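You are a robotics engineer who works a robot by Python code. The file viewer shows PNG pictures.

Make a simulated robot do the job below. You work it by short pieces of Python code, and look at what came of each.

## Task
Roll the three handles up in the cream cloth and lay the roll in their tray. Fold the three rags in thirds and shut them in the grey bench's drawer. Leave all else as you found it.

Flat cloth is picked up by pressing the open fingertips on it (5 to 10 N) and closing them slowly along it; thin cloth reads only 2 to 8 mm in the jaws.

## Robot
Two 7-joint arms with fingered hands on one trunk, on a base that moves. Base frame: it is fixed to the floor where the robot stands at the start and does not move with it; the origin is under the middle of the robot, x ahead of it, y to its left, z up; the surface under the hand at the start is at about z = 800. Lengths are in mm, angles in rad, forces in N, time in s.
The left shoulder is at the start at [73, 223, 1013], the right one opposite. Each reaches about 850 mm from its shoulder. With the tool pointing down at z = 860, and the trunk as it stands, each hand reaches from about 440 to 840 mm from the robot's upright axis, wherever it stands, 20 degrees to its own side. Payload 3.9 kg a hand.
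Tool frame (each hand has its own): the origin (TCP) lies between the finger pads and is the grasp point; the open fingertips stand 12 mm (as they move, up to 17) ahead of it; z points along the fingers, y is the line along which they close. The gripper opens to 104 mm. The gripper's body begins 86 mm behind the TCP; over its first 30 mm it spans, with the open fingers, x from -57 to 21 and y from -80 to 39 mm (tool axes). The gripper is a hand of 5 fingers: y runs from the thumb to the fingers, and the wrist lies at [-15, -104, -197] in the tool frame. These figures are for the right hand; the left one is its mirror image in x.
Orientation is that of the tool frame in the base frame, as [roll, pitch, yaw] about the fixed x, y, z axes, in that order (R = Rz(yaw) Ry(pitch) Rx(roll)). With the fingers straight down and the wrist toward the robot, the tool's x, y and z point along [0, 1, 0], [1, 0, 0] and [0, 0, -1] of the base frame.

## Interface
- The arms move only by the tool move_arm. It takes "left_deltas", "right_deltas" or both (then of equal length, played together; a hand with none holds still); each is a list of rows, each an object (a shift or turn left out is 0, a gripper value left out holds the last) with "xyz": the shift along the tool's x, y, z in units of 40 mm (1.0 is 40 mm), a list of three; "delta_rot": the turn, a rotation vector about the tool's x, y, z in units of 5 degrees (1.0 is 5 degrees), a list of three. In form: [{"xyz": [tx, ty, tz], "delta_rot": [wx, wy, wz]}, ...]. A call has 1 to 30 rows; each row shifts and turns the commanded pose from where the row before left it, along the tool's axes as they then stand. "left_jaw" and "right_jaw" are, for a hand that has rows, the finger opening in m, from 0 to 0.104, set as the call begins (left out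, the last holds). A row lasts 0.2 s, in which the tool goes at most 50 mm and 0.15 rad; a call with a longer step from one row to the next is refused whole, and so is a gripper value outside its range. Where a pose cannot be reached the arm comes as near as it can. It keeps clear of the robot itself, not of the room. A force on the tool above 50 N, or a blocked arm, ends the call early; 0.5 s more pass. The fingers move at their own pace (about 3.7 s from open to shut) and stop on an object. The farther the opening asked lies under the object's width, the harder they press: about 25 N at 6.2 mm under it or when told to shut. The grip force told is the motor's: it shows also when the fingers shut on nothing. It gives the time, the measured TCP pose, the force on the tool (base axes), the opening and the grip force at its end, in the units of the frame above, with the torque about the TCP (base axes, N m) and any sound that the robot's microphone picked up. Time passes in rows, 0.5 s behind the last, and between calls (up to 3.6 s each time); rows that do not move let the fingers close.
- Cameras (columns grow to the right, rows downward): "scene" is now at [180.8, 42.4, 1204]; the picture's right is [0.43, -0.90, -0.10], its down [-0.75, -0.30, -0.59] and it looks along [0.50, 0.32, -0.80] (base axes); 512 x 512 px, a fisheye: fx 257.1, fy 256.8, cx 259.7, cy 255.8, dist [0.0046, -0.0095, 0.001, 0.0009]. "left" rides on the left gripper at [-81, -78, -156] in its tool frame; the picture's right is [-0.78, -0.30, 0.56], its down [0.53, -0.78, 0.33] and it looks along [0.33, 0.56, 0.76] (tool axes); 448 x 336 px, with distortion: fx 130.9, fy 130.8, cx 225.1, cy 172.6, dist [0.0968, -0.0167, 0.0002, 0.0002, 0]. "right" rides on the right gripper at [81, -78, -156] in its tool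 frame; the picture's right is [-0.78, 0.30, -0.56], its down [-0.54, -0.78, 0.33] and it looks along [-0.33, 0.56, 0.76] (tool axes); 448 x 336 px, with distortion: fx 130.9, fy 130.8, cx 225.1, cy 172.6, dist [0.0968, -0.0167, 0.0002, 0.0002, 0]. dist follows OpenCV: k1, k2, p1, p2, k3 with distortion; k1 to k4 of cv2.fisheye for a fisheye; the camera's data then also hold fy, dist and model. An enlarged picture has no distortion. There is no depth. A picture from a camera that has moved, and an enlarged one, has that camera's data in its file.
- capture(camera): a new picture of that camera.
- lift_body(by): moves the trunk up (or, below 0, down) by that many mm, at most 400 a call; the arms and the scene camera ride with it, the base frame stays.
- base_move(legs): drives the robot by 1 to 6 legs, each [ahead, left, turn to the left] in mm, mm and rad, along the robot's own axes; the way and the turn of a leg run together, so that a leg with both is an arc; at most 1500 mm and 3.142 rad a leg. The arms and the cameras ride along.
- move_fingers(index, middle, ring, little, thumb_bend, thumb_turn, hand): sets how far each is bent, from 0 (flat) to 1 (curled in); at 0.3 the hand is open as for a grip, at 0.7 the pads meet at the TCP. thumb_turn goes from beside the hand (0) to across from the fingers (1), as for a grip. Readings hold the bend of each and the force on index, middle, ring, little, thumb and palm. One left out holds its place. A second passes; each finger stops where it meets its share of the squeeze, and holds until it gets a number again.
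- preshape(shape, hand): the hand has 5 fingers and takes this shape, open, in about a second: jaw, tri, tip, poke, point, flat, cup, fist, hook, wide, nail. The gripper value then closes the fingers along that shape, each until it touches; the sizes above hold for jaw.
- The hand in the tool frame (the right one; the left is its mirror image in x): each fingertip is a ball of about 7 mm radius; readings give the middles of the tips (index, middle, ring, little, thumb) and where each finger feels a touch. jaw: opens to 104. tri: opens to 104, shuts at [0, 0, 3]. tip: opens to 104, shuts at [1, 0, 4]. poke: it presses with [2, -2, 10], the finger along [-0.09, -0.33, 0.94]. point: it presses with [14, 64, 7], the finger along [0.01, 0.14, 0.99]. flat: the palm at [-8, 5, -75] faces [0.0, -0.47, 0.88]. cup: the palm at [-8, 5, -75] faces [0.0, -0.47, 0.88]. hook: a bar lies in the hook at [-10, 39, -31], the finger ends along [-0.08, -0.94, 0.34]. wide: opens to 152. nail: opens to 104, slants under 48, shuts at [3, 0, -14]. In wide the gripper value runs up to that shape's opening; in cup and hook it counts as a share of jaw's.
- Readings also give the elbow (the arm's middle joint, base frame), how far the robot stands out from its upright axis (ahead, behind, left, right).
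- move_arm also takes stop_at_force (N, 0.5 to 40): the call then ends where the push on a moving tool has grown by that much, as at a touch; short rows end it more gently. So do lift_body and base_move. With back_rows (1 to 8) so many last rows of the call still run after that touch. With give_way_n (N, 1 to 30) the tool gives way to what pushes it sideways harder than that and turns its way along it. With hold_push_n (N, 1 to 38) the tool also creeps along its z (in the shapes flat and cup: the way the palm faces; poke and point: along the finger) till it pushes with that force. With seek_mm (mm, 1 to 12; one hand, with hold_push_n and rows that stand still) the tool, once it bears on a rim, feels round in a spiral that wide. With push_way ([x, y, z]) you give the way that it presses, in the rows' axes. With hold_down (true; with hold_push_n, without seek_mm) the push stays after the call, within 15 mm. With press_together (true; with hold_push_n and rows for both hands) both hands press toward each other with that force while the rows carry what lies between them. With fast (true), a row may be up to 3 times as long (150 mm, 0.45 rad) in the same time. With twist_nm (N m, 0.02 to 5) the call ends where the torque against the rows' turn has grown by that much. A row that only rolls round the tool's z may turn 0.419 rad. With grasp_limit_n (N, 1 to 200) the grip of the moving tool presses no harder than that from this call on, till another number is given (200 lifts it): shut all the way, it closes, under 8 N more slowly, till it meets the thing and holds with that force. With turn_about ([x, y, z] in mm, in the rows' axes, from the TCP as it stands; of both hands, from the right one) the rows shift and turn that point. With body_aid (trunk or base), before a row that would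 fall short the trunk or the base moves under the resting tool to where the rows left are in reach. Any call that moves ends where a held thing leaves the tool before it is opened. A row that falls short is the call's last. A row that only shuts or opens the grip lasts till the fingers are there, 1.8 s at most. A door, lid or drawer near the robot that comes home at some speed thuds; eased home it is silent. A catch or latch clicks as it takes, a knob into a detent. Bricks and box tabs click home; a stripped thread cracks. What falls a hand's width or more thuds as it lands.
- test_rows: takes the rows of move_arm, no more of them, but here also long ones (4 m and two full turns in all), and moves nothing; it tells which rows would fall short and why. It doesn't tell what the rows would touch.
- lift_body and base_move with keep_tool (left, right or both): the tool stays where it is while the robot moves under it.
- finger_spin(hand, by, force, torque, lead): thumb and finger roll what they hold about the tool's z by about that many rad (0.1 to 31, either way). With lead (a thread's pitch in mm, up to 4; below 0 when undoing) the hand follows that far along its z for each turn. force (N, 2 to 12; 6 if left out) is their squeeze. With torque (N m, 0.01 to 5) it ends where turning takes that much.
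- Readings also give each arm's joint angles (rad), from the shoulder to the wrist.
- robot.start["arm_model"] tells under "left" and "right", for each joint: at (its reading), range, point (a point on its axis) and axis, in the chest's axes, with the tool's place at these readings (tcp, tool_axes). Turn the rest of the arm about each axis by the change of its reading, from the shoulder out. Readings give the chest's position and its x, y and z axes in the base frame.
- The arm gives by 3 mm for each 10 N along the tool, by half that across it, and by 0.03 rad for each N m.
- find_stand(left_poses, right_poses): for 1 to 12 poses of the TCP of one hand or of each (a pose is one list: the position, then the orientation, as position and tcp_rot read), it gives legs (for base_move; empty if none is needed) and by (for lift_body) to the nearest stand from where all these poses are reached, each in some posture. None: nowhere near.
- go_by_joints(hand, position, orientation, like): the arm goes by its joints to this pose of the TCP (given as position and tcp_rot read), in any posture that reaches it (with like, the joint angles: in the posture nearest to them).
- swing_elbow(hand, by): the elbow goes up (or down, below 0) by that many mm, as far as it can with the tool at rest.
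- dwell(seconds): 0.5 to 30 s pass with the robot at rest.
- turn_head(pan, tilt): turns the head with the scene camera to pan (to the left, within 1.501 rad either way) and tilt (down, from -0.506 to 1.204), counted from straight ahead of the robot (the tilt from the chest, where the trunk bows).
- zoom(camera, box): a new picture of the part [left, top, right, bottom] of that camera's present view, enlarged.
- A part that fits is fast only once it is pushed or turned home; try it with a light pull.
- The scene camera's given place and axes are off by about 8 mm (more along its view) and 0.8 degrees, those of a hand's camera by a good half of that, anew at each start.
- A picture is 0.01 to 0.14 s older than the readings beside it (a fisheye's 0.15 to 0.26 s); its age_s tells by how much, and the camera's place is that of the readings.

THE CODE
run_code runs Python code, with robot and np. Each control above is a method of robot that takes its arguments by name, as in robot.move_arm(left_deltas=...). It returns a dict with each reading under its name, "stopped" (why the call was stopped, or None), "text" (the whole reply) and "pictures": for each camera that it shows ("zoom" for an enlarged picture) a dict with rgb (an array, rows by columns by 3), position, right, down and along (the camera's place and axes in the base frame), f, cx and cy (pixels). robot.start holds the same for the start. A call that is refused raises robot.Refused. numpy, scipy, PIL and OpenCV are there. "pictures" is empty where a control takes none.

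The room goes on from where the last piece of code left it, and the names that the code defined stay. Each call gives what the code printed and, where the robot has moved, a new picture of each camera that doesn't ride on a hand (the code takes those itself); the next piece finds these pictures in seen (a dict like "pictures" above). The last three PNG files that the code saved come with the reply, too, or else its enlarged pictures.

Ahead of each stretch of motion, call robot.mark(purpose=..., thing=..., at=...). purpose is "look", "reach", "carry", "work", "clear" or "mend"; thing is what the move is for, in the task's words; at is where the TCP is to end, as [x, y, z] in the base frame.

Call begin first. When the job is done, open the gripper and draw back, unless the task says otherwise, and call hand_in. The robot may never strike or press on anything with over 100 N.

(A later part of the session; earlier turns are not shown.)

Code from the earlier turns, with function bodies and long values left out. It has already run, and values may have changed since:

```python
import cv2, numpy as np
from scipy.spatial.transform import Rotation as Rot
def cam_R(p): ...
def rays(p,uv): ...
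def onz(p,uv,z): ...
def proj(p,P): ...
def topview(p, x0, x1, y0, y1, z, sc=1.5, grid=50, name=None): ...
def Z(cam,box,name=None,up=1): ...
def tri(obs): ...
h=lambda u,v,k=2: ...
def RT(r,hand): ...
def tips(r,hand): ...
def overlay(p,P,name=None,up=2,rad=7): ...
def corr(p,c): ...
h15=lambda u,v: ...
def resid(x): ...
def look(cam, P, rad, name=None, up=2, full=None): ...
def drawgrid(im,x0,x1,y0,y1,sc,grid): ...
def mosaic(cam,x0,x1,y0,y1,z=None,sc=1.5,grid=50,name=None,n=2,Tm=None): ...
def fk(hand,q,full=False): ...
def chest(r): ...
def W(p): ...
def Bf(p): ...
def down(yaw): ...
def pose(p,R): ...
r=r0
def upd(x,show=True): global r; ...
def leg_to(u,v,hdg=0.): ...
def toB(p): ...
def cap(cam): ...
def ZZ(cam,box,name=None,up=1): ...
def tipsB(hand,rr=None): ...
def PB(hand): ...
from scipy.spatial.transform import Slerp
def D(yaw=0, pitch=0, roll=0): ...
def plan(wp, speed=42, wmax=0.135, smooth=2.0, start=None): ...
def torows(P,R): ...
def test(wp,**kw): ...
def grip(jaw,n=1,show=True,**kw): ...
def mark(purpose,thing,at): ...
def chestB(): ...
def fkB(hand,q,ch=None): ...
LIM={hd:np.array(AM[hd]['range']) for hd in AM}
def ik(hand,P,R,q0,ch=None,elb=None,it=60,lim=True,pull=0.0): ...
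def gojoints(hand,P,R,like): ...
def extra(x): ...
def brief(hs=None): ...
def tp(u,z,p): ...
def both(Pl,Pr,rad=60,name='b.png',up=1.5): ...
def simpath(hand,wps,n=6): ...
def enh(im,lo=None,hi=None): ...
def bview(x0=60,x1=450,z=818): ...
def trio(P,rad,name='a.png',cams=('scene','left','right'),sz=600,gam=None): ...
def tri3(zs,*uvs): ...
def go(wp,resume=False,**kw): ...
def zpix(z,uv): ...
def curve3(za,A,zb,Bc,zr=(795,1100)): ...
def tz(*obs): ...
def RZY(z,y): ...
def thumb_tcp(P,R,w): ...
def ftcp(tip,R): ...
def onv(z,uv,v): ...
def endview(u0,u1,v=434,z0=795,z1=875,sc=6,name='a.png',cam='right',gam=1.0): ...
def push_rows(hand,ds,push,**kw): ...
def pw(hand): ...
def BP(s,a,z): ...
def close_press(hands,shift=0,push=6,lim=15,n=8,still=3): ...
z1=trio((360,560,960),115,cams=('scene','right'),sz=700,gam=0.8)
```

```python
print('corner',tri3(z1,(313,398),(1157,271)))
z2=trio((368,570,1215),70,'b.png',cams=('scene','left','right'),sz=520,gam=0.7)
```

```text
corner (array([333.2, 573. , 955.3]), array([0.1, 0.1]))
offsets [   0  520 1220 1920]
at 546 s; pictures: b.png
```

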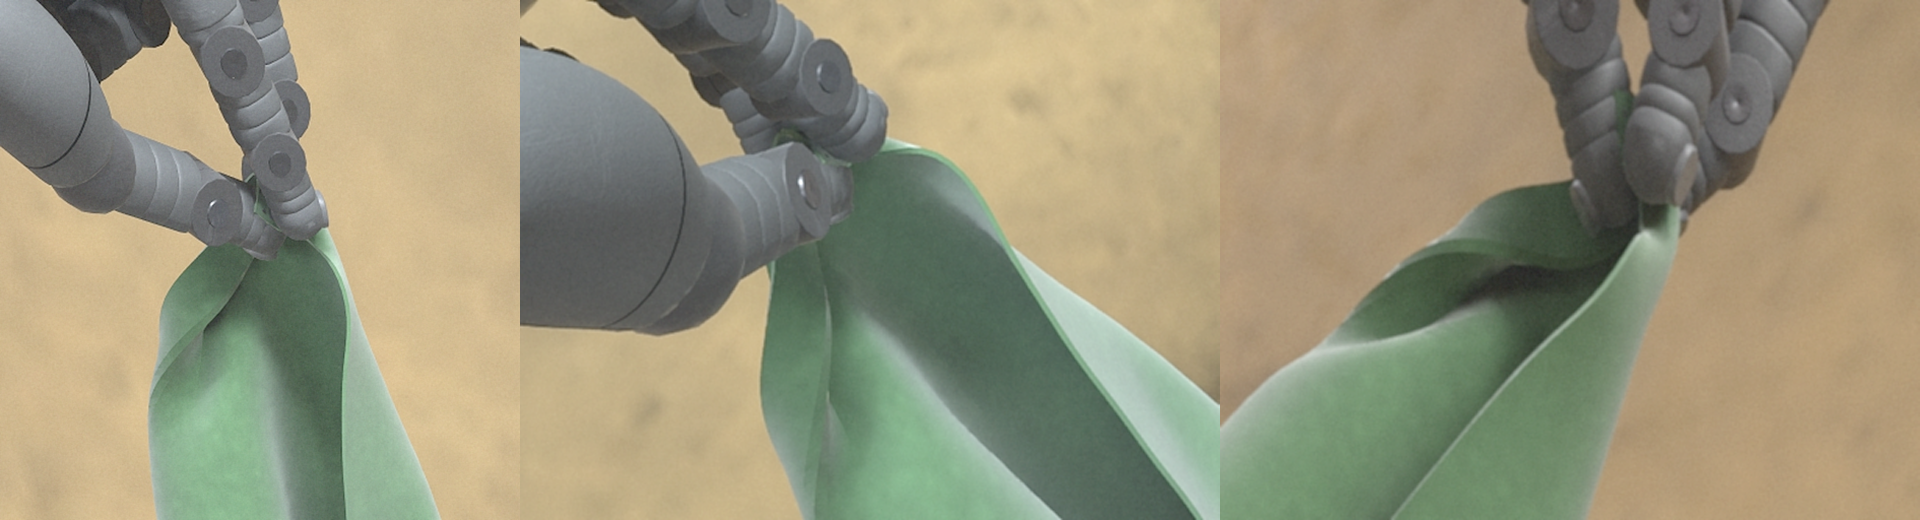

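```python
print(LIM['right'].round(2).tolist()); print(LIM['left'].round(2).tolist())
def margin(hand,P,R,elbs=(880,930,980,1030,1080,1130,1180),q0=None,ch=None):
    best=None
    for e in elbs:
        q,ep,er,J=ik(hand,np.array(P,float),R,r[hand+'_joint angles'] if q0 is None else q0,elb=e,ch=ch)
        m=np.minimum(q-LIM[hand][:,0],LIM[hand][:,1]-q).min()-ep/20-er*5
        if best is None or m>best[0]: best=(m,q,J[3])
    return best
def HS(yaw,down,tilt=0):  # handshake pose of the right hand: z at heading yaw, pointing down by 'down', closing line level
    a,b=np.radians([yaw,down]); z=[np.cos(a)*np.cos(b),np.sin(a)*np.cos(b),-np.sin(b)]; y=np.array([np.sin(a),-np.cos(a),0])
    R=RZY(z,y); return R@Rot.from_euler('z',tilt,degrees=True).as_matrix()
for P in [(340,570,970),(340,480,970),(340,400,970)]:
    for dn in (0,25):
        print(P,dn,[(yw,round(margin('right',P,HS(yw,dn))[0],2)) for yw in (-30,-15,0,15,30,45)])
for P in [(368,570,1241),(368,480,1241),(368,400,1241)]:
    for pt in (42,60):
        print(P,pt,[(yw,round(margin('left',P,D(yw,pt),elbs=(1050,1100,1150,1200,1250))[0],2)) for yw in (-20,0,15,30,45)])
```

```text
[[-1.15, 2.97], [-0.4, 2.57], [-2.57, 2.57], [0.03, 2.51], [-2.86, 2.86], [-2.01, 2.01], [-3.0, 3.0]]
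[[-1.15, 2.97], [-0.4, 2.57], [-2.57, 2.57], [0.03, 2.51], [-2.86, 2.86], [-2.01, 2.01], [-3.0, 3.0]]
(340, 570, 970) 0 [(-30, np.float64(-15.92)), (-15, np.float64(-9.72)), (0, np.float64(-6.0)), (15, np.float64(-16.66)), (30, np.float64(-13.09)), (45, np.float64(-11.66))]
(340, 570, 970) 25 [(-30, np.float64(-15.83)), (-15, np.float64(-12.09)), (0, np.float64(-7.54)), (15, np.float64(-3.69)), (30, np.float64(-0.15)), (45, np.float64(0.13))]
(340, 480, 970) 0 [(-30, np.float64(-8.19)), (-15, np.float64(-4.02)), (0, np.float64(-0.09)), (15, np.float64(-15.38)), (30, np.float64(-12.56)), (45, np.float64(-7.28))]
(340, 480, 970) 25 [(-30, np.float64(-6.59)), (-15, np.float64(-3.83)), (0, np.float64(-0.15)), (15, np.float64(-0.08)), (30, np.float64(0.06)), (45, np.float64(0.02))]
(340, 400, 970) 0 [(-30, np.float64(-0.1)), (-15, np.float64(-0.05)), (0, np.float64(-11.47)), (15, np.float64(-10.15)), (30, np.float64(-9.23)), (45, np.float64(-4.56))]
(340, 400, 970) 25 [(-30, np.float64(-2.52)), (-15, np.float64(-0.18)), (0, np.float64(-0.12)), (15, np.float64(0.04)), (30, np.float64(-0.04)), (45, np.float64(0.0))]
(368, 570, 1241) 42 [(-20, np.float64(0.55)), (0, np.float64(0.54)), (15, np.float64(0.24)), (30, np.float64(0.16)), (45, np.float64(-0.61))]
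(368, 570, 1241) 60 [(-20, np.float64(0.42)), (0, np.float64(0.41)), (15, np.float64(0.36)), (30, np.float64(0.22)), (45, np.float64(0.17))]
(368, 480, 1241) 42 [(-20, np.float64(0.62)), (0, np.float64(0.44)), (15, np.float64(0.16)), (30, np.float64(0.06)), (45, np.float64(-1.72))]
(368, 480, 1241) 60 [(-20, np.float64(0.5)), (0, np.float64(0.53)), (15, np.float64(0.35)), (30, np.float64(0.18)), (45, np.float64(0.04))]
(368, 400, 1241) 42 [(-20, np.float64(0.73)), (0, np.float64(0.39)), (15, np.float64(0.15)), (30, np.float64(0.02)), (45, np.float64(-1.12))]
(368, 400, 1241) 60 [(-20, np.float64(0.63)), (0, np.float64(0.42)), (15, np.float64(0.24)), (30, np.float64(0.05)), (45, np.float64(-1.15))]
at 546 s; pictures: none, as the robot has not moved
```

```python
def track(hand,wps,n=8,q=None,start=None,ch=None):
    q=np.array(r[hand+'_joint angles'] if q is None else q); P0,R0_=start or PB(hand); worst=9
    for P,R in wps:
        sl=Slerp([0,1],Rot.from_matrix([R0_,R]))
        for t in np.linspace(0,1,n+1)[1:]:
            q,ep,er,J=ik(hand,P0+(np.array(P)-P0)*t,sl(t).as_matrix(),q,ch=ch,it=25)
            worst=min(worst,np.minimum(q-LIM[hand][:,0],LIM[hand][:,1]-q).min()-ep/20-er*5)
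        P0,R0_=np.array(P,float),R
    return round(float(worst),2),q,J
def HS(yaw,down,up=0):
    a,b,c=np.radians([yaw,down,up]); z=np.array([np.cos(a)*np.cos(b),np.sin(a)*np.cos(b),-np.sin(b)]); y=np.array([np.sin(a),-np.cos(a),0]); n=np.cross(y,z)
    return RZY(z,y*np.cos(c)+n*np.sin(c))
for P in [(340,500,970),(340,420,970)]:
  for dn in (0,20,40):
    for up in (0,20,40):
        print(P,dn,up,[(yw,track('right',[(P,HS(yw,dn,up))])[0]) for yw in (-15,0,15,30)])
```

```text
(340, 500, 970) 0 0 [(-15, -3.22), (0, -4.18), (15, -8.67), (30, -4.13)]
(340, 500, 970) 0 20 [(-15, -2.63), (0, -2.29), (15, -2.28), (30, -2.97)]
(340, 500, 970) 0 40 [(-15, -2.13), (0, -1.72), (15, -1.07), (30, -0.02)]
(340, 500, 970) 20 0 [(-15, -1.5), (0, -0.24), (15, -0.03), (30, -0.01)]
(340, 500, 970) 20 20 [(-15, -1.04), (0, -0.14), (15, -0.09), (30, -0.13)]
(340, 500, 970) 20 40 [(-15, -0.5), (0, -0.25), (15, -0.44), (30, -2.9)]
(340, 500, 970) 40 0 [(-15, -3.14), (0, -0.36), (15, -0.06), (30, -0.01)]
(340, 500, 970) 40 20 [(-15, -0.97), (0, -0.16), (15, -0.02), (30, -0.0)]
(340, 500, 970) 40 40 [(-15, -0.41), (0, -0.05), (15, -0.01), (30, -0.0)]
(340, 420, 970) 0 0 [(-15, -2.84), (0, -4.74), (15, -10.62), (30, -2.56)]
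(340, 420, 970) 0 20 [(-15, -1.86), (0, -2.26), (15, -2.42), (30, -1.65)]
(340, 420, 970) 0 40 [(-15, -0.89), (0, -0.72), (15, -0.44), (30, 0.18)]
(340, 420, 970) 20 0 [(-15, -0.1), (0, -0.05), (15, -0.01), (30, -0.0)]
(340, 420, 970) 20 20 [(-15, -0.13), (0, -0.11), (15, -0.1), (30, -0.07)]
(340, 420, 970) 20 40 [(-15, -7.73), (0, -10.35), (15, -1.24), (30, -0.17)]
(340, 420, 970) 40 0 [(-15, -0.13), (0, -0.02), (15, -0.0), (30, -0.0)]
(340, 420, 970) 40 20 [(-15, -0.06), (0, -0.01), (15, -0.0), (30, -0.0)]
(340, 420, 970) 40 40 [(-15, -0.02), (0, -0.0), (15, -0.0), (30, 0.15)]
at 546 s; pictures: none, as the robot has not moved
```

```python
rng=np.random.default_rng(0)
def allik(hand,P,R,N=25,ch=None):
    out=[]
    for i in range(N):
        q0=rng.uniform(*LIM[hand].T)
        q,ep,er,J=ik(hand,np.array(P,float),R,q0,ch=ch,it=50)
        if ep<1 and er<.01: out.append((np.minimum(q-LIM[hand][:,0],LIM[hand][:,1]-q).min(),q,J))
    out.sort(key=lambda a:-a[0]); return out
for P,o in [((340,500,970),(0,0,0)),((340,500,970),(5,20,30)),((340,420,970),(5,20,30)),((340,420,970),(5,40,30)),((340,340,970),(5,20,30)),((340,340,970),(5,0,0))]:
    s=allik('right',P,HS(*o)); print(P,o,len(s))
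    for m,q,J in s[:3]: print('   ',round(m,2),q.round(2).tolist(),J[3].round(),J[5].round())
    print('   track',track('right',[(P,HS(*o))])[1].round(2).tolist())
```

```text
(340, 500, 970) (0, 0, 0) 4
    0.13 [0.55, -0.28, -0.97, 1.27, 1.83, 1.68, -0.21] [-16. 350. 912.] [143. 605. 955.]
    0.04 [0.64, -0.23, -1.09, 1.27, -1.18, -1.77, 2.97] [  6. 336. 921.] [143. 604. 955.]
    0.0 [0.4, -0.4, -0.75, 1.27, -1.58, -1.47, 2.91] [-60. 385. 904.] [143. 604. 955.]
   track [0.39, -0.4, -0.73, 1.27, 1.55, 1.46, -0.23]
(340, 500, 970) (5, 20, 30) 4
    0.29 [0.59, -0.11, -1.06, 1.52, -1.15, -1.61, 2.22] [ -2. 299. 905.] [126. 565. 976.]
    0.12 [0.36, -0.29, -0.78, 1.52, -1.45, -1.31, 2.14] [-69. 351. 886.] [126. 565. 976.]
    0.0 [0.25, -0.4, -0.65, 1.51, 1.53, 1.15, -1.01] [-101.  384.  889.] [126. 564. 976.]
   track [0.25, -0.4, -0.64, 1.52, -1.61, -1.14, 2.13]
(340, 420, 970) (5, 20, 30) 12
    0.45 [0.47, 0.05, -0.92, 1.74, -1.15, -1.48, 2.15] [-32. 243. 883.] [126. 485. 976.]
    0.45 [0.45, 0.04, -0.91, 1.74, -1.16, -1.47, 2.14] [-35. 246. 881.] [126. 485. 976.]
    0.41 [0.57, 0.12, -1.05, 1.74, 2.09, 1.6, -0.94] [ -4. 222. 899.] [126. 485. 976.]
   track [0.1, -0.4, -0.43, 1.74, -1.6, -0.87, 2.02]
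(340, 420, 970) (5, 40, 30) 15
    0.29 [0.59, 0.01, -0.88, 1.81, -0.81, -1.71, 1.8] [  5. 255. 904.] [ 140.  486. 1047.]
    0.21 [1.94, -0.06, -2.36, 1.81, -2.31, 1.7, 0.15] [ 134.  279. 1268.] [ 140.  486. 1047.]
    0.15 [0.35, -0.25, -0.59, 1.81, 2.05, 1.4, -1.56] [-66. 337. 882.] [ 140.  486. 1047.]
   track [0.26, -0.4, -0.47, 1.81, -1.2, -1.23, 1.5]
(340, 340, 970) (5, 20, 30) 10
    0.58 [0.42, 0.26, -0.84, 1.9, -1.04, -1.43, 2.15] [-47. 173. 884.] [126. 405. 976.]
    0.46 [0.24, 0.05, -0.59, 1.9, 1.95, 1.16, -1.13] [-98. 238. 858.] [126. 405. 976.]
    0.21 [0.84, 0.47, -1.35, 1.9, -0.71, -1.8, 2.45] [ 41. 114. 970.] [126. 405. 976.]
   track [0.04, -0.4, -0.22, 1.9, -1.43, -0.64, 1.84]
(340, 340, 970) (5, 0, 0) 11
    0.4 [0.52, 0.27, -0.99, 1.79, 2.12, 1.61, -0.25] [-22. 174. 896.] [134. 427. 955.]
    0.23 [0.69, 0.35, -1.2, 1.79, 2.28, 1.77, -0.13] [ 17. 149. 931.] [134. 427. 955.]
    0.12 [0.51, 0.26, -0.97, 1.79, -1.03, -1.6, 2.88] [-24. 176. 895.] [134. 427. 955.]
   track [0.08, -0.4, 0.24, 1.89, 0.53, 0.16, 0.02]
at 546 s; pictures: none, as the robot has not moved
```

```python
def Rz(a): return Rot.from_euler('z',a,degrees=True).as_matrix()
PL0=PB('left')[0]; cor0=np.array([333,570,955.])
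for PL,yl,pl_,o in [((385,420,1245),15,48,(12,15,35)),((385,400,1245),15,48,(10,10,40)),((385,400,1245),10,45,(10,20,40)),((385,440,1245),20,50,(15,15,45))]:
    PL=np.array(PL,float); c=PL+Rz(yl+40)@(cor0-PL0); R=HS(*o); G=c+[14,0,14]
    print(PL,yl,o,'corner',c.round())
    t=test({'left':[(PL,D(yl,pl_)),(PL,D(yl,pl_))],'right':[(G-R[:,2]*70,R),(G,R)]})
```

```text
[ 385.  420. 1245.] 15 (12, 15, 35) corner [365. 391. 960.]
15 rows: every row is in reach
left fingertips at the last pose, as now bent (base frame): [[837.0, 518.0, 1243.0], [835.0, 535.0, 1247.0], [774.0, 531.0, 1287.0], [765.0, 540.0, 1289.0], [829.0, 527.0, 1238.0]]
right fingertips at the last pose, as now bent (base frame): [[855.0, 462.0, 1011.0], [856.0, 451.0, 998.0], [776.0, 470.0, 965.0], [769.0, 461.0, 957.0], [806.0, 541.0, 940.0]]
[ 385.  400. 1245.] 15 (10, 10, 40) corner [365. 371. 960.]
14 rows: every row is in reach
left fingertips at the last pose, as now bent (base frame): [[839.0, 498.0, 1243.0], [838.0, 516.0, 1247.0], [776.0, 511.0, 1286.0], [767.0, 521.0, 1289.0], [831.0, 507.0, 1238.0]]
right fingertips at the last pose, as now bent (base frame): [[853.0, 444.0, 1015.0], [855.0, 432.0, 1003.0], [779.0, 451.0, 961.0], [772.0, 441.0, 952.0], [813.0, 519.0, 936.0]]
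[ 385.  400. 1245.] 10 (10, 20, 40) corner [363. 372. 960.]
14 rows: every row is in reach
left fingertips at the last pose, as now bent (base frame): [[838.0, 497.0, 1243.0], [839.0, 515.0, 1247.0], [779.0, 517.0, 1289.0], [771.0, 527.0, 1292.0], [831.0, 507.0, 1239.0]]
right fingertips at the last pose, as now bent (base frame): [[857.0, 447.0, 1013.0], [857.0, 435.0, 1001.0], [775.0, 452.0, 971.0], [767.0, 442.0, 964.0], [804.0, 519.0, 937.0]]
[ 385.  440. 1245.] 20 (15, 15, 45) corner [368. 409. 960.]
13 rows: every row is in reach
left fingertips at the last pose, as now bent (base frame): [[835.0, 538.0, 1243.0], [832.0, 556.0, 1247.0], [770.0, 545.0, 1285.0], [760.0, 554.0, 1287.0], [826.0, 547.0, 1238.0]]
right fingertips at the last pose, as now bent (base frame): [[856.0, 489.0, 1017.0], [859.0, 477.0, 1006.0], [779.0, 482.0, 967.0], [774.0, 472.0, 960.0], [805.0, 551.0, 933.0]]
at 548 s; pictures: scene
```

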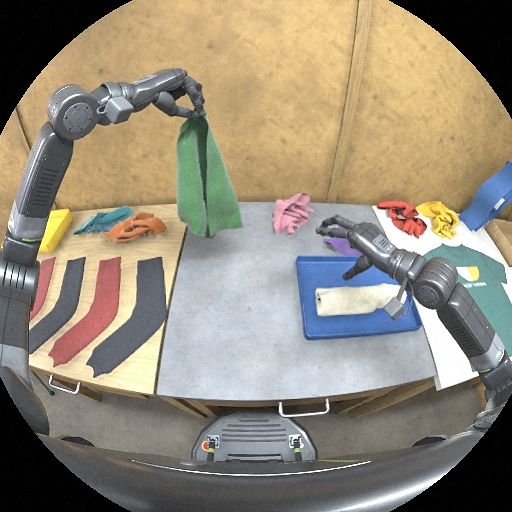

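```python
PL=np.array((385,420,1245.)); R=HS(12,12,42); G=np.array([379,391,974.]); pre=G-R[:,2]*90+[0,-12,0]
mark('reach','green rag',pre)
x=go({'left':[(PL,D(15,48))],'right':[(pre,R)]},jaw={'right':36},speed=16,wmax=0.07,smooth=5,still=3)
z1=trio((365,410,965),115,cams=('scene','right'),sz=750,gam=0.8)
```

```text
t 556.0 stopped None base [-199.9  470.2] 0.001
  left [ 384.6  420.  1245.1] y [0.65, 0.17, 0.74] z [0.72, 0.19, -0.67] F [-0.1  0.2  0. ] w 0.0 g 18.1 ff [0.0, 0.0, 0.0, 0.1, 0.0, 0.0] elb [ 149.  660. 1187.] q [1.62, -0.04, -1.18, 1.52, -0.02, -1.84, 1.2]
  right [292.3 360.  992.8] y [0.29, -0.7, 0.66] z [0.96, 0.2, -0.21] F [ 0.1  0.3 -0.5] w 35.8 g 0.1 ff [0.0, 0.0, 0.0, 0.0, 0.1, 0.0] elb [-132.  182.  856.] q [0.14, 0.24, -0.7, 2.06, -1.34, -1.02, 2.09]
   + left_mean force [-0.21, 0.01, 0.05]
   + right_mean force [0.16, 0.25, -0.52]
offsets [   0  750 1759]
at 556 s; pictures: scene, a.png
```

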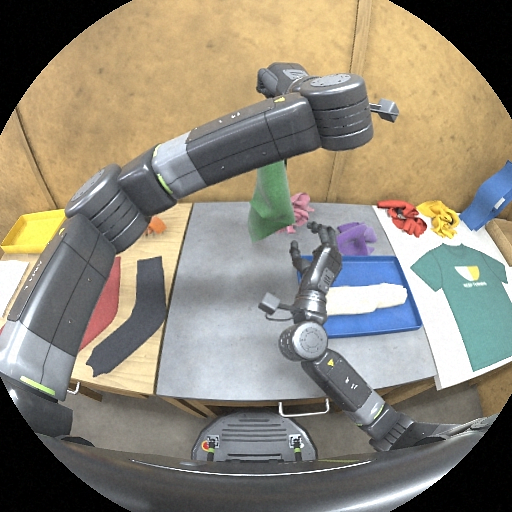

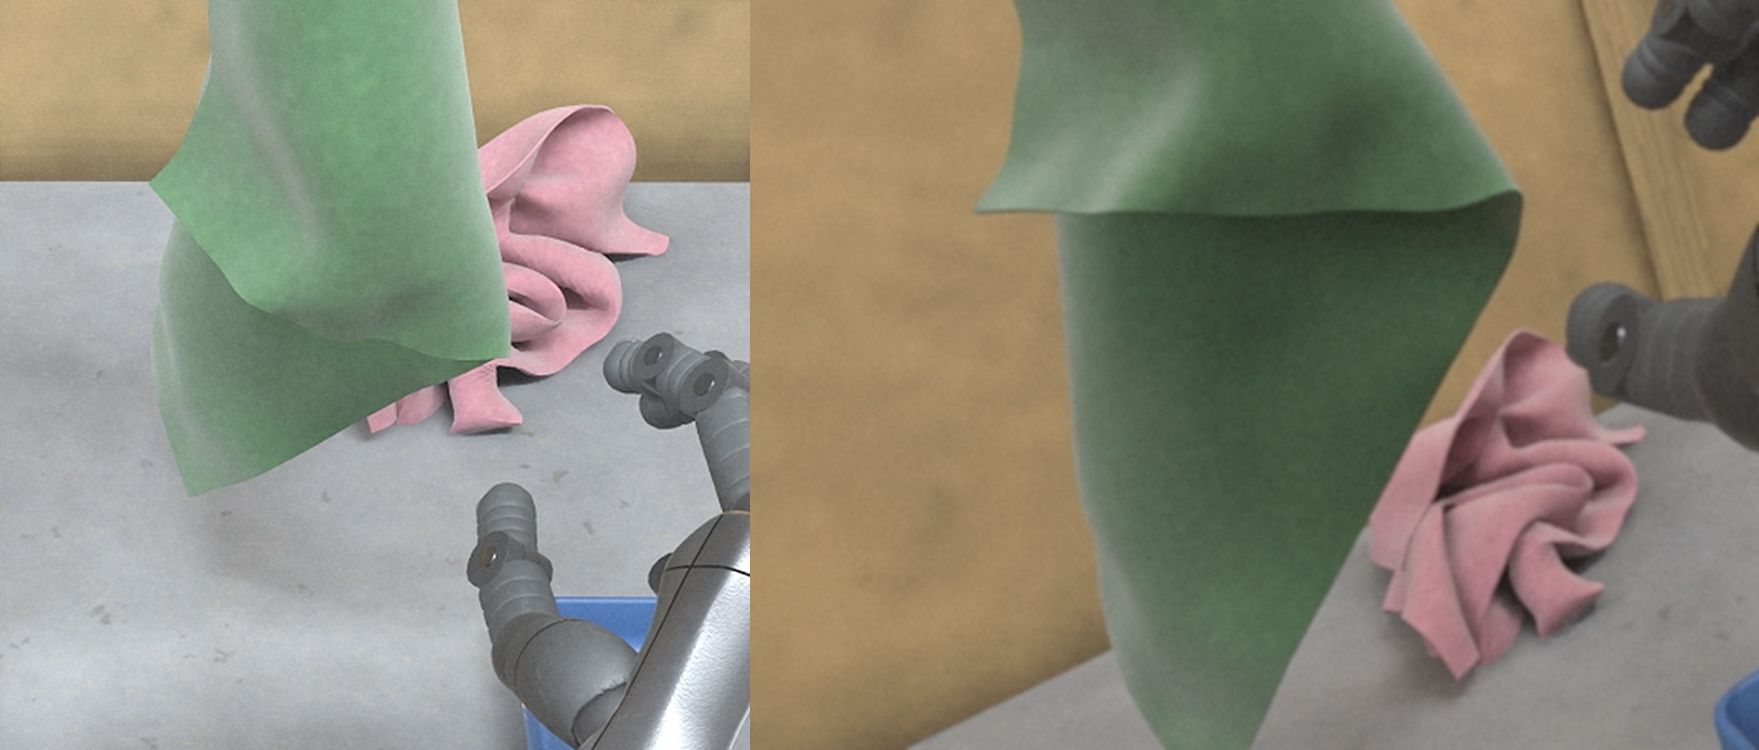

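```python
z2=trio((385,420,1060),220,'b.png',cams=('left','right'),sz=700,gam=0.8)
z1=trio((385,410,965),125,cams=('scene','right'),sz=750,gam=0.8)
```

```text
offsets [   0  942 1884]
offsets [   0  750 1759]
at 557 s; pictures: b.png, a.png
```

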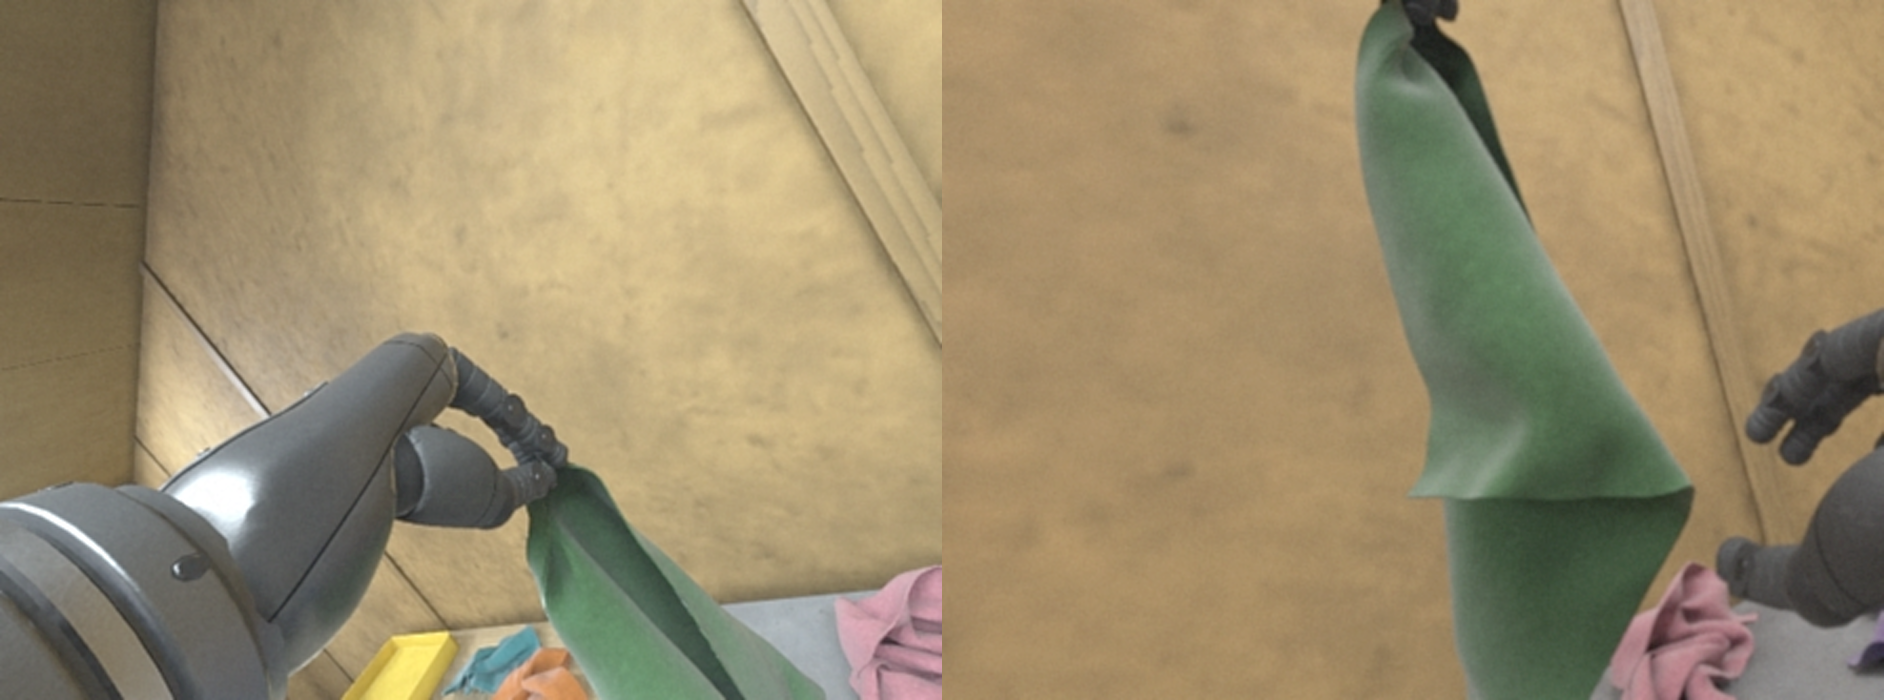

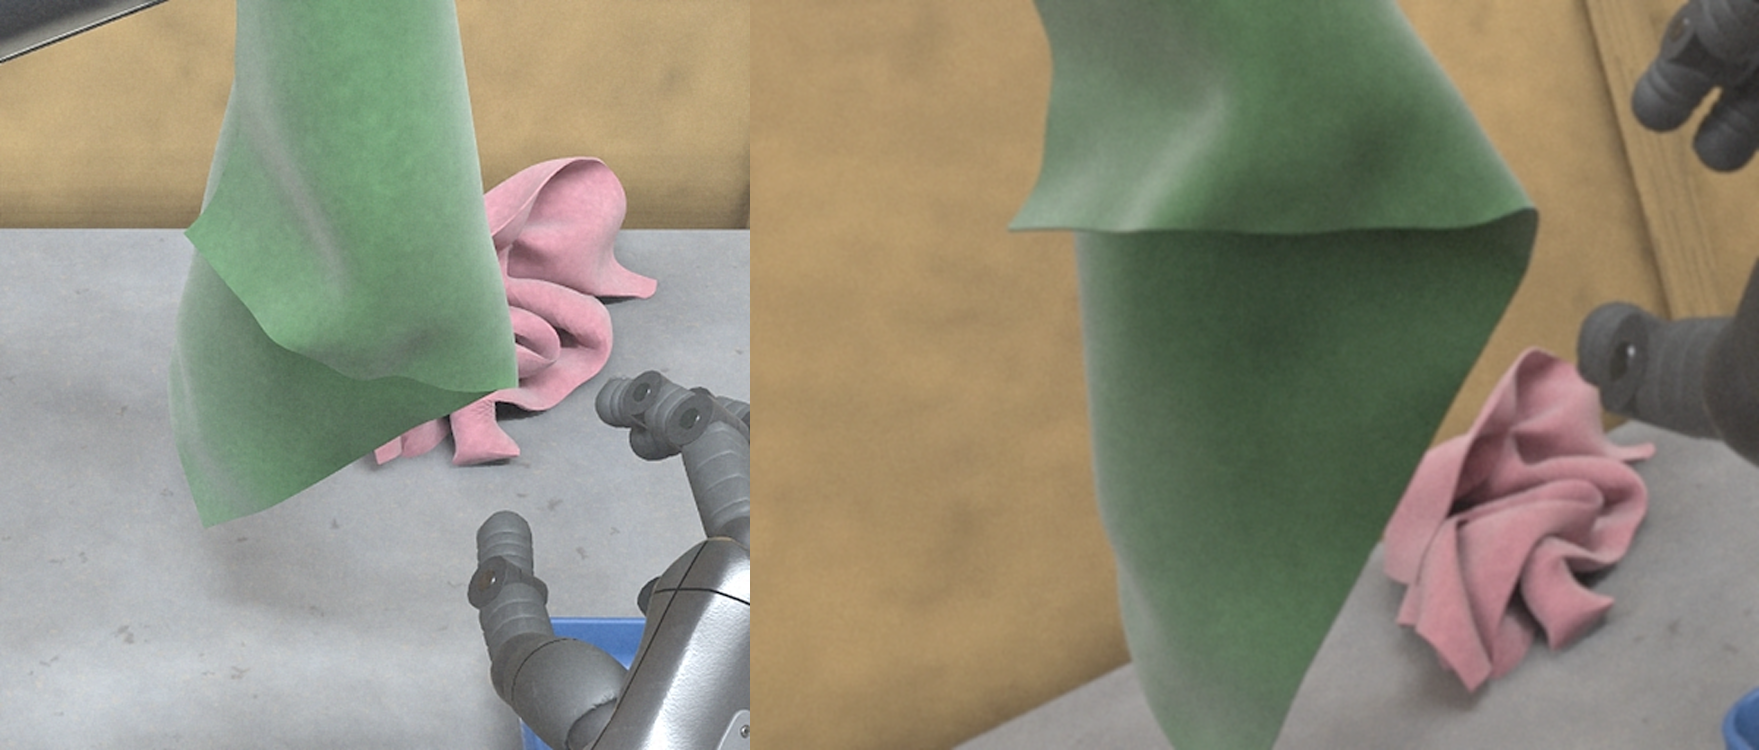

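```python
print('D',tri3(z1,(185,233),(1009,228)))
print('fold',tri3(z1,(517,387),(1535,210)))
print(curve3(z1[0],[(240,300),(275,343),(350,377),(430,386)],z1[1],[(1009,228),(1130,231),(1250,232),(1400,228),(1490,222),(1535,208)]).round(1))
ZZ('left',[120,180,330,336],'b.png',3)
ZZ('right',[90,60,330,300],'c.png',2);
```

```text
D (array([ 369.6,  475.1, 1024.9]), array([0.6, 0.6]))
fold (array([330.8, 373.9, 997. ]), array([0.8, 0.8]))
[[ 343.5  457.8 1020.     0.3]
 [ 326.7  447.6 1017.5    0.4]
 [ 319.6  425.5 1010.5    0.3]
 [ 324.7  400.7 1002.5    0.3]]
at 557 s; pictures: b.png, c.png
```

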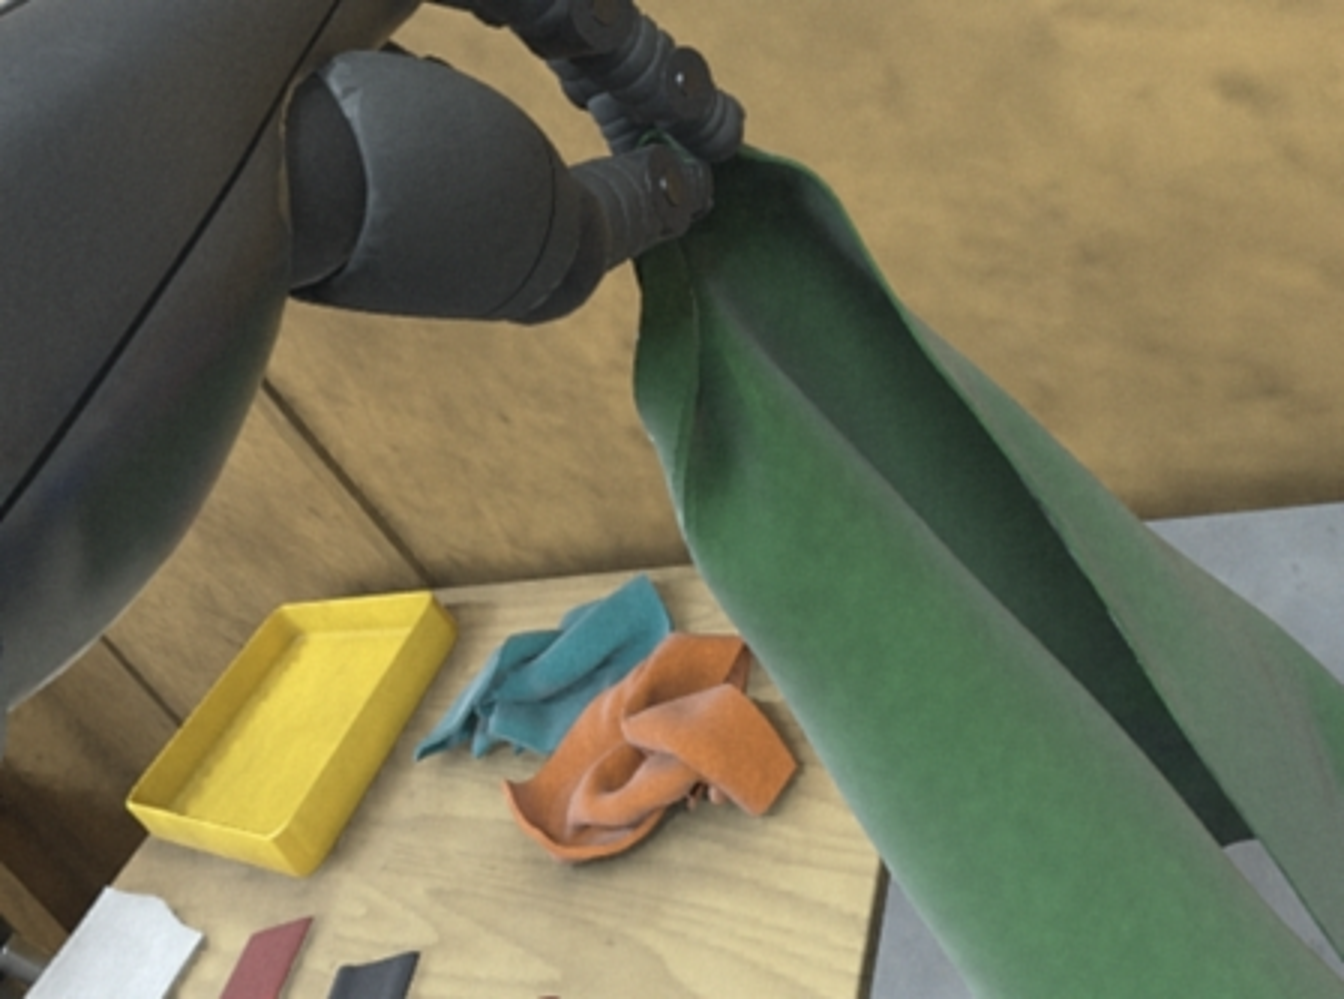

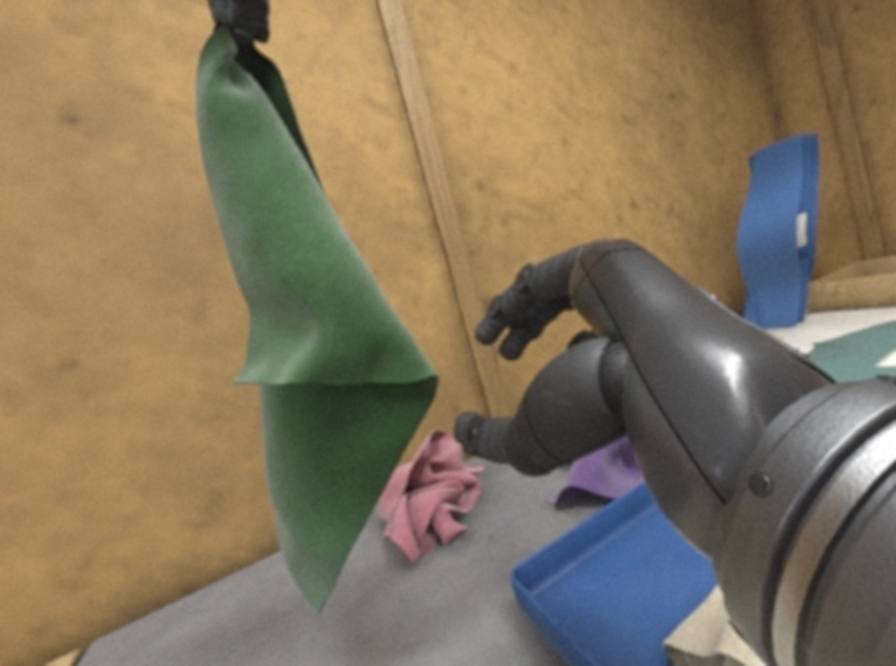

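```python
PL=np.array((300,570,1240.)); RL=D(-110,46)
for o in [(90,0,15),(90,10,20),(85,-10,10)]:
    R=HS(*o); pre=np.array([340,430,1030.])
    t=test({'left':[((345,500,1245),D(-47,47)),(PL,RL)],'right':[((290,370,1010),HS(45,10,30)),(pre,R)]},speed=20,wmax=0.1,smooth=4)
    print(track('right',[((290,370,1010),HS(45,10,30)),(pre,R),(pre+[0,130,0],R),((300,380,1140),D(0,0))])[:2])
print(track('left',[((345,500,1245),D(-47,47)),(PL,RL),((300,630,1140),D(-110,35)),((100,630,1020),D(-110,35)),((340,630,825),D(-115,35))])[:2])
```

```text
26 rows: every row is in reach
left fingertips at the last pose, as now bent (base frame): [[716.0, 664.0, 1238.0], [731.0, 656.0, 1241.0], [762.0, 708.0, 1283.0], [775.0, 710.0, 1285.0], [728.0, 666.0, 1233.0]]
right fingertips at the last pose, as now bent (base frame): [[807.0, 538.0, 1045.0], [811.0, 538.0, 1028.0], [792.0, 477.0, 1004.0], [795.0, 470.0, 993.0], [760.0, 531.0, 1023.0]]
(-13.42, array([ 3. , -0.2, -2.6,  1.9,  0.3,  0.4,  3. ]))
26 rows: every row is in reach
left fingertips at the last pose, as now bent (base frame): [[716.0, 664.0, 1238.0], [731.0, 656.0, 1241.0], [762.0, 708.0, 1283.0], [775.0, 710.0, 1285.0], [728.0, 666.0, 1233.0]]
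right fingertips at the last pose, as now bent (base frame): [[805.0, 541.0, 1046.0], [812.0, 538.0, 1029.0], [795.0, 474.0, 1014.0], [799.0, 465.0, 1004.0], [761.0, 530.0, 1021.0]]
(-13.42, array([ 3. , -0.2, -2.6,  1.9,  0.3,  0.4,  3. ]))
26 rows: every row is in reach
left fingertips at the last pose, as now bent (base frame): [[716.0, 664.0, 1238.0], [731.0, 656.0, 1241.0], [762.0, 708.0, 1283.0], [775.0, 710.0, 1285.0], [728.0, 666.0, 1233.0]]
right fingertips at the last pose, as now bent (base frame): [[809.0, 534.0, 1044.0], [811.0, 536.0, 1026.0], [785.0, 482.0, 995.0], [786.0, 477.0, 983.0], [760.0, 534.0, 1026.0]]
(-0.01, array([ 2.7,  0.2, -2.5,  1.8,  2. , -0.8,  1.2]))
(-2.39, array([ 1.1,  0.4, -0.9,  0.5,  2. , -1.9, -1.9]))
at 557 s; pictures: scene
```

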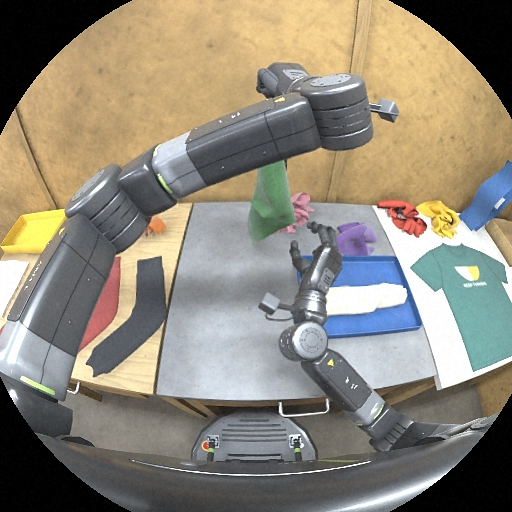

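```python
Rg=HS(85,-10,15); pre=np.array([340,430,1030.]); G=pre+[10,125,0]
seq={'left':[((345,500,1245),D(-47,47)),(PL,RL),(PL,RL),((290,630,1160),D(-105,35)),((300,630,1110),D(-105,35)),((115,630,1020),D(-100,25)),((200,630,990),D(-100,25)),((320,630,825),D(-105,30))],
 'right':[((290,370,1010),HS(45,10,30)),(pre,Rg),(G,Rg),((290,410,1160),D(10,0,25)),((300,410,1110),D(10,0,15)),((115,410,1020),D(15,-20,10)),((200,410,990),D(10,-25,10)),((320,410,825),D(0,-25,10))]}
t=test(seq,speed=20,wmax=0.1,smooth=2); print({k:v for k,v in t.items() if k not in('text','pictures')})
print(D(0,0,25)[:,2])
```

```text
71 rows: right hand would fall short: row 17, 18, 19, 20, 21, 22, 23, 24, 25, 26, 27, 28, 29, 30 (row 17: joint 3 at its end (1 is at the shoulder); short by 13.0 mm and 0.087 rad; another posture of the arm reaches the last pose; with body_aid the robot looks for a place from which the rows are in reach)
left fingertips at the last pose, as now bent (base frame): [[729.0, 725.0, 822.0], [745.0, 717.0, 824.0], [769.0, 758.0, 880.0], [782.0, 760.0, 884.0], [741.0, 729.0, 819.0]]
right fingertips at the last pose, as now bent (base frame): [[787.0, 522.0, 812.0], [789.0, 504.0, 810.0], [786.0, 478.0, 873.0], [789.0, 466.0, 878.0], [743.0, 507.0, 833.0]]
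{'stopped': None, 'right hand would fall short': 'row 17, 18, 19, 20, 21, 22, 23, 24, 25, 26, 27, 28, 29, 30 (row 17: joint 3 at its end (1 is at the shoulder); short by 13.0 mm and 0.087 rad; another posture of the arm reaches the last pose; with body_aid the robot looks for a place from which the rows are in reach)', 'left fingertips at the last pose, as now bent (base frame)': [[729.0, 725.0, 822.0], [745.0, 717.0, 824.0], [769.0, 758.0, 880.0], [782.0, 760.0, 884.0], [741.0, 729.0, 819.0]], 'right fingertips at the last pose, as now bent (base frame)': [[787.0, 522.0, 812.0], [789.0, 504.0, 810.0], [786.0, 478.0, 873.0], [789.0, 466.0, 878.0], [743.0, 507.0, 833.0]]}
[ 0.   0.4 -0.9]
at 557 s; pictures: scene
```

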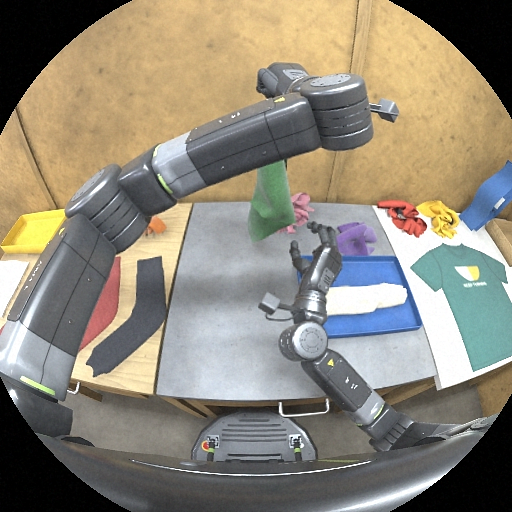

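```python
np.set_printoptions(precision=2,suppress=True)
rest=seq['right'][3:]
for m,q,J in allik('right',G,Rg,N=40)[:12]:
    w,q2,J2=track('right',rest,q=q,start=(G,Rg))
    print(round(m,2),q,J[3].round(),'->',w,q2)
q=None; st=None
for P,R in seq['right']:
    w,q,J=track('right',[(P,R)],q=q,start=st); st=(np.array(P,float),R); print(w,q,J[3].round())
```

```text
0.84 [ 1.09  0.44 -1.52  1.5   1.6   0.56  0.96] [  87.  123. 1023.] -> -1.3 [ 1.89  0.13 -2.56  1.36  2.12 -0.54  0.98]
0.83 [ 1.22  0.43 -1.72  1.5   1.72  0.69  0.98] [ 103.  125. 1056.] -> -1.3 [ 1.89  0.13 -2.56  1.36  2.12 -0.54  0.98]
0.82 [ 0.95  0.42 -1.31  1.5  -1.69 -0.42 -2.17] [ 67. 129. 989.] -> -2.06 [ 1.89  0.13 -2.56  1.36 -1.02  0.54 -2.17]
0.82 [ 0.95  0.42 -1.31  1.5  -1.69 -0.42 -2.17] [ 67. 129. 989.] -> -2.06 [ 1.89  0.13 -2.56  1.36 -1.02  0.54 -2.17]
0.79 [ 0.86  0.39 -1.18  1.5   1.32  0.33  1.02] [ 54. 136. 969.] -> 0.04 [ 1.03  0.34 -1.06  1.36  0.91 -1.46  0.92]
0.76 [ 0.8   0.36 -1.08  1.5  -1.97 -0.26 -2.04] [ 43. 144. 954.] -> 0.04 [ 1.04  0.34 -1.06  1.36 -2.23  1.46 -2.22]
0.75 [ 0.77  0.35 -1.03  1.5   1.07  0.23  1.16] [ 38. 149. 946.] -> 0.1 [ 1.07  0.36 -1.12  1.36  0.95 -1.43  0.94]
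0.67 [ 0.65  0.27 -0.84  1.5   0.31  0.13  1.79] [ 17. 172. 920.] -> 0.24 [ 1.61  0.36 -2.01  1.36  1.55 -0.91  1.13]
0.55 [ 0.71  0.31 -0.95  1.5  -2.31 -0.18 -1.8 ] [ 28. 158. 934.] -> 0.24 [ 1.19  0.4  -1.33  1.36 -2.04  1.32 -2.13]
0.2 [ 0.55  0.16 -0.65  1.5  -0.85  0.18  2.8 ] [ -6. 205. 898.] -> -14.75 [ 2.18 -0.16 -2.57  1.57  0.32  0.3   3.  ]
0.04 [ 0.65  0.27 -0.84  1.5  -2.83 -0.13 -1.36] [ 17. 172. 920.] -> 0.07 [ 1.6   0.37 -2.    1.36 -1.6   0.92 -2.02]
0.0 [ 0.65  0.26 -0.84  1.5  -2.86 -0.13 -1.33] [ 16. 173. 920.] -> 0.04 [ 1.64  0.35 -2.06  1.36 -1.56  0.88 -2.02]
0.34 [ 0.19  0.57 -0.6   2.17 -0.78 -0.6   2.26] [-120.   76.  898.]
0.38 [ 0.5   0.49 -0.61  1.63 -0.44  0.28  2.62] [-32. 100. 918.]
0.39 [ 0.58  0.2  -0.72  1.5  -0.53  0.15  2.53] [  2. 192. 905.]
-7.39 [ 2.85  0.21 -2.57  1.88  0.22  0.33  3.  ] [ -59.  187. 1474.]
-8.66 [ 2.82  0.05 -2.57  1.91  0.22  0.23  3.  ] [ -46.  237. 1474.]
-8.38 [ 2.91 -0.09 -2.57  2.29  0.34  0.26  3.  ] [ -75.  283. 1483.]
-8.86 [ 2.69 -0.13 -2.57  2.    0.29  0.41  3.  ] [ -11.  298. 1451.]
-14.75 [ 2.18 -0.16 -2.57  1.57  0.32  0.3   3.  ] [ 101.  306. 1333.]
at 557 s; pictures: none, as the robot has not moved
```

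```python
def tshort(wp,**kw):
    pl=plan(wp,**kw); n=len(next(iter(pl.values()))[0])-1
    idx=np.unique(np.linspace(0,n,min(n,30)+1).round().astype(int)); rows={hd+'_deltas':torows(pl[hd][0][idx],pl[hd][1][idx]) for hd in pl}
    t=robot.test_rows(**rows); s=' | '.join(l for l in t['text'].split('\n') if 'fingertips' not in l); print(n,s[:330]); return 'every row' in s
for via,o in [(((280,340,1010),D(55,20)),(85,-5,15)),(((280,340,1010),D(55,20)),(80,10,20)),(((290,350,1010),D(60,0,45)),(85,0,15)),(((290,350,1010),HS(45,40,30)),(85,5,15))]:
    Rg=HS(*o); sr=[via,(pre,Rg),(G,Rg)]+rest
    q=None; st=None; out=[]
    for P,R in sr:
        w,q,J=track('right',[(P,R)],q=q,start=st); st=(np.array(P,float),R); out.append((w,q[4:].round(1).tolist()))
    print(out); tshort({'right':sr},speed=20,wmax=0.1,smooth=2)
```

```text
[(0.25, [1.7, -0.5, -0.1]), (-0.0, [2.9, -0.2, -0.6]), (0.01, [2.8, -0.0, -0.7]), (-1.34, [2.5, -0.4, 0.6]), (-0.14, [2.1, -0.4, 1.0]), (-0.01, [2.2, -0.4, 1.1]), (0.02, [2.2, -0.6, 0.9]), (-0.02, [2.1, -0.5, 1.0])]
82 right hand would fall short: row 20, 21, 22, 23, 24, 25, 26, 27 (row 20: the arm would meet the other arm; short by 13.0 mm and 0.14 rad; another posture of the arm reaches the last pose; with body_aid the robot looks for a place from which the rows are in reach)
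[(0.25, [1.7, -0.5, -0.1]), (0.48, [2.4, 0.1, -0.1]), (0.37, [2.5, 0.3, -0.2]), (-1.74, [2.5, -0.4, 0.6]), (-0.12, [2.1, -0.4, 1.0]), (-0.01, [2.2, -0.4, 1.1]), (0.02, [2.2, -0.6, 0.9]), (-0.02, [2.1, -0.5, 1.0])]
78 right hand would fall short: row 20, 21, 22, 23, 24, 25, 26, 27, 28, 29, 30 (row 20: the arm would meet the other arm; short by 42.0 mm and 0.175 rad; another posture of the arm reaches the last pose; with body_aid the robot looks for a place from which the rows are in reach)
[(-0.08, [0.2, 1.2, 2.2]), (0.04, [1.4, 0.5, 1.2]), (0.82, [1.9, 0.4, 0.7]), (-1.38, [2.5, -0.4, 0.6]), (-0.13, [2.1, -0.4, 1.0]), (-0.01, [2.2, -0.4, 1.1]), (0.02, [2.2, -0.6, 0.9]), (-0.02, [2.1, -0.5, 1.0])]
82 right hand would fall short: row 20, 21, 22, 23, 24, 25, 26, 27 (row 20: the arm would meet the other arm; short by 15.0 mm and 0.157 rad; another posture of the arm reaches the last pose; with body_aid the robot looks for a place from which the rows are in reach)
[(0.19, [0.1, -1.2, 1.5]), (0.24, [1.1, 0.1, 1.3]), (0.72, [0.9, -0.2, 1.2]), (0.46, [1.3, -1.5, 1.1]), (0.43, [1.1, -1.6, 1.0]), (0.2, [1.4, -1.8, 1.4]), (0.2, [1.3, -1.7, 1.2]), (0.3, [1.0, -1.4, 1.0])]
63 right hand would fall short: row 17, 18, 19, 20, 21, 22, 23, 24, 25, 26, 27, 28, 29, 30 (row 17: the arm would meet the other arm; short by 26.0 mm and 0.14 rad; another posture of the arm reaches the last pose; with body_aid the robot looks for a place from which the rows are in reach)
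at 557 s; pictures: scene
```

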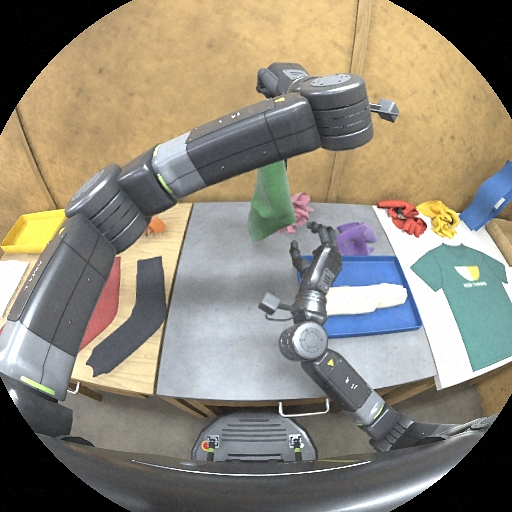

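```python
Rg=HS(85,5,15); via=((285,345,1010),HS(45,42,30))
seq['right']=[via,(pre,Rg),(G,Rg)]+rest
tshort(seq,speed=20,wmax=0.1,smooth=2)
```

```text
69 every row is in reach
at 557 s; pictures: scene
```

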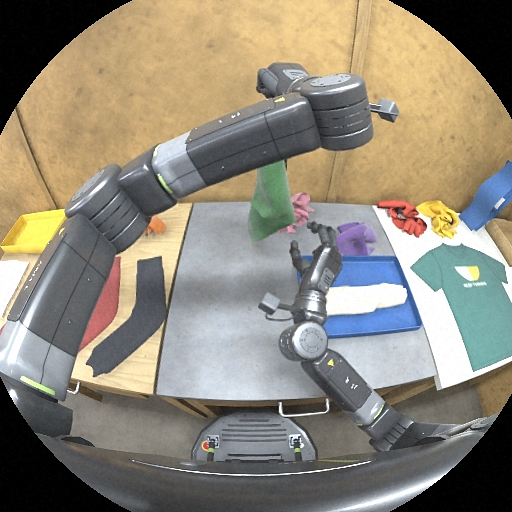

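```python
mark('reach','green rag',pre)
x=go({'left':seq['left'][:2],'right':seq['right'][:2]},jaw={'right':32},speed=20,wmax=0.09,smooth=4,still=2)
z1=trio((330,550,1010),125,cams=('scene','right'),sz=750,gam=0.8)
```

```text
t 564.1 stopped None base [-199.92  470.17] 0.001
  left [ 299.34  568.64 1239.4 ] y [-0.23, -0.65, 0.73] z [-0.25, -0.68, -0.69] F [-0.56  0.37  0.  ] w 0.0 g 17.9 ff [0.0, 0.0, 0.0, 0.0, 0.1, 0.0] elb [ 124.  818. 1154.] q [1.48, 0.43, -0.69, 0.93, 2.42, -1.71, -1.03]
  right [ 340.82  430.31 1029.5 ] y [0.97, -0.06, 0.25] z [0.09, 0.99, -0.09] F [-0.32 -0.16 -0.4 ] w 31.4 g 0.0 ff [0.0, 0.0, 0.1, 0.0, 0.1, 0.1] elb [  12.   25. 1029.] q [0.92, 0.8, -1.17, 1.74, 1.06, 0.12, 1.34]
   + left_mean force [-0.67, 0.49, -0.02]
   + right_mean force [-0.26, -0.26, -0.44]
offsets [   0  750 1759]
at 564 s; pictures: scene, a.png
```

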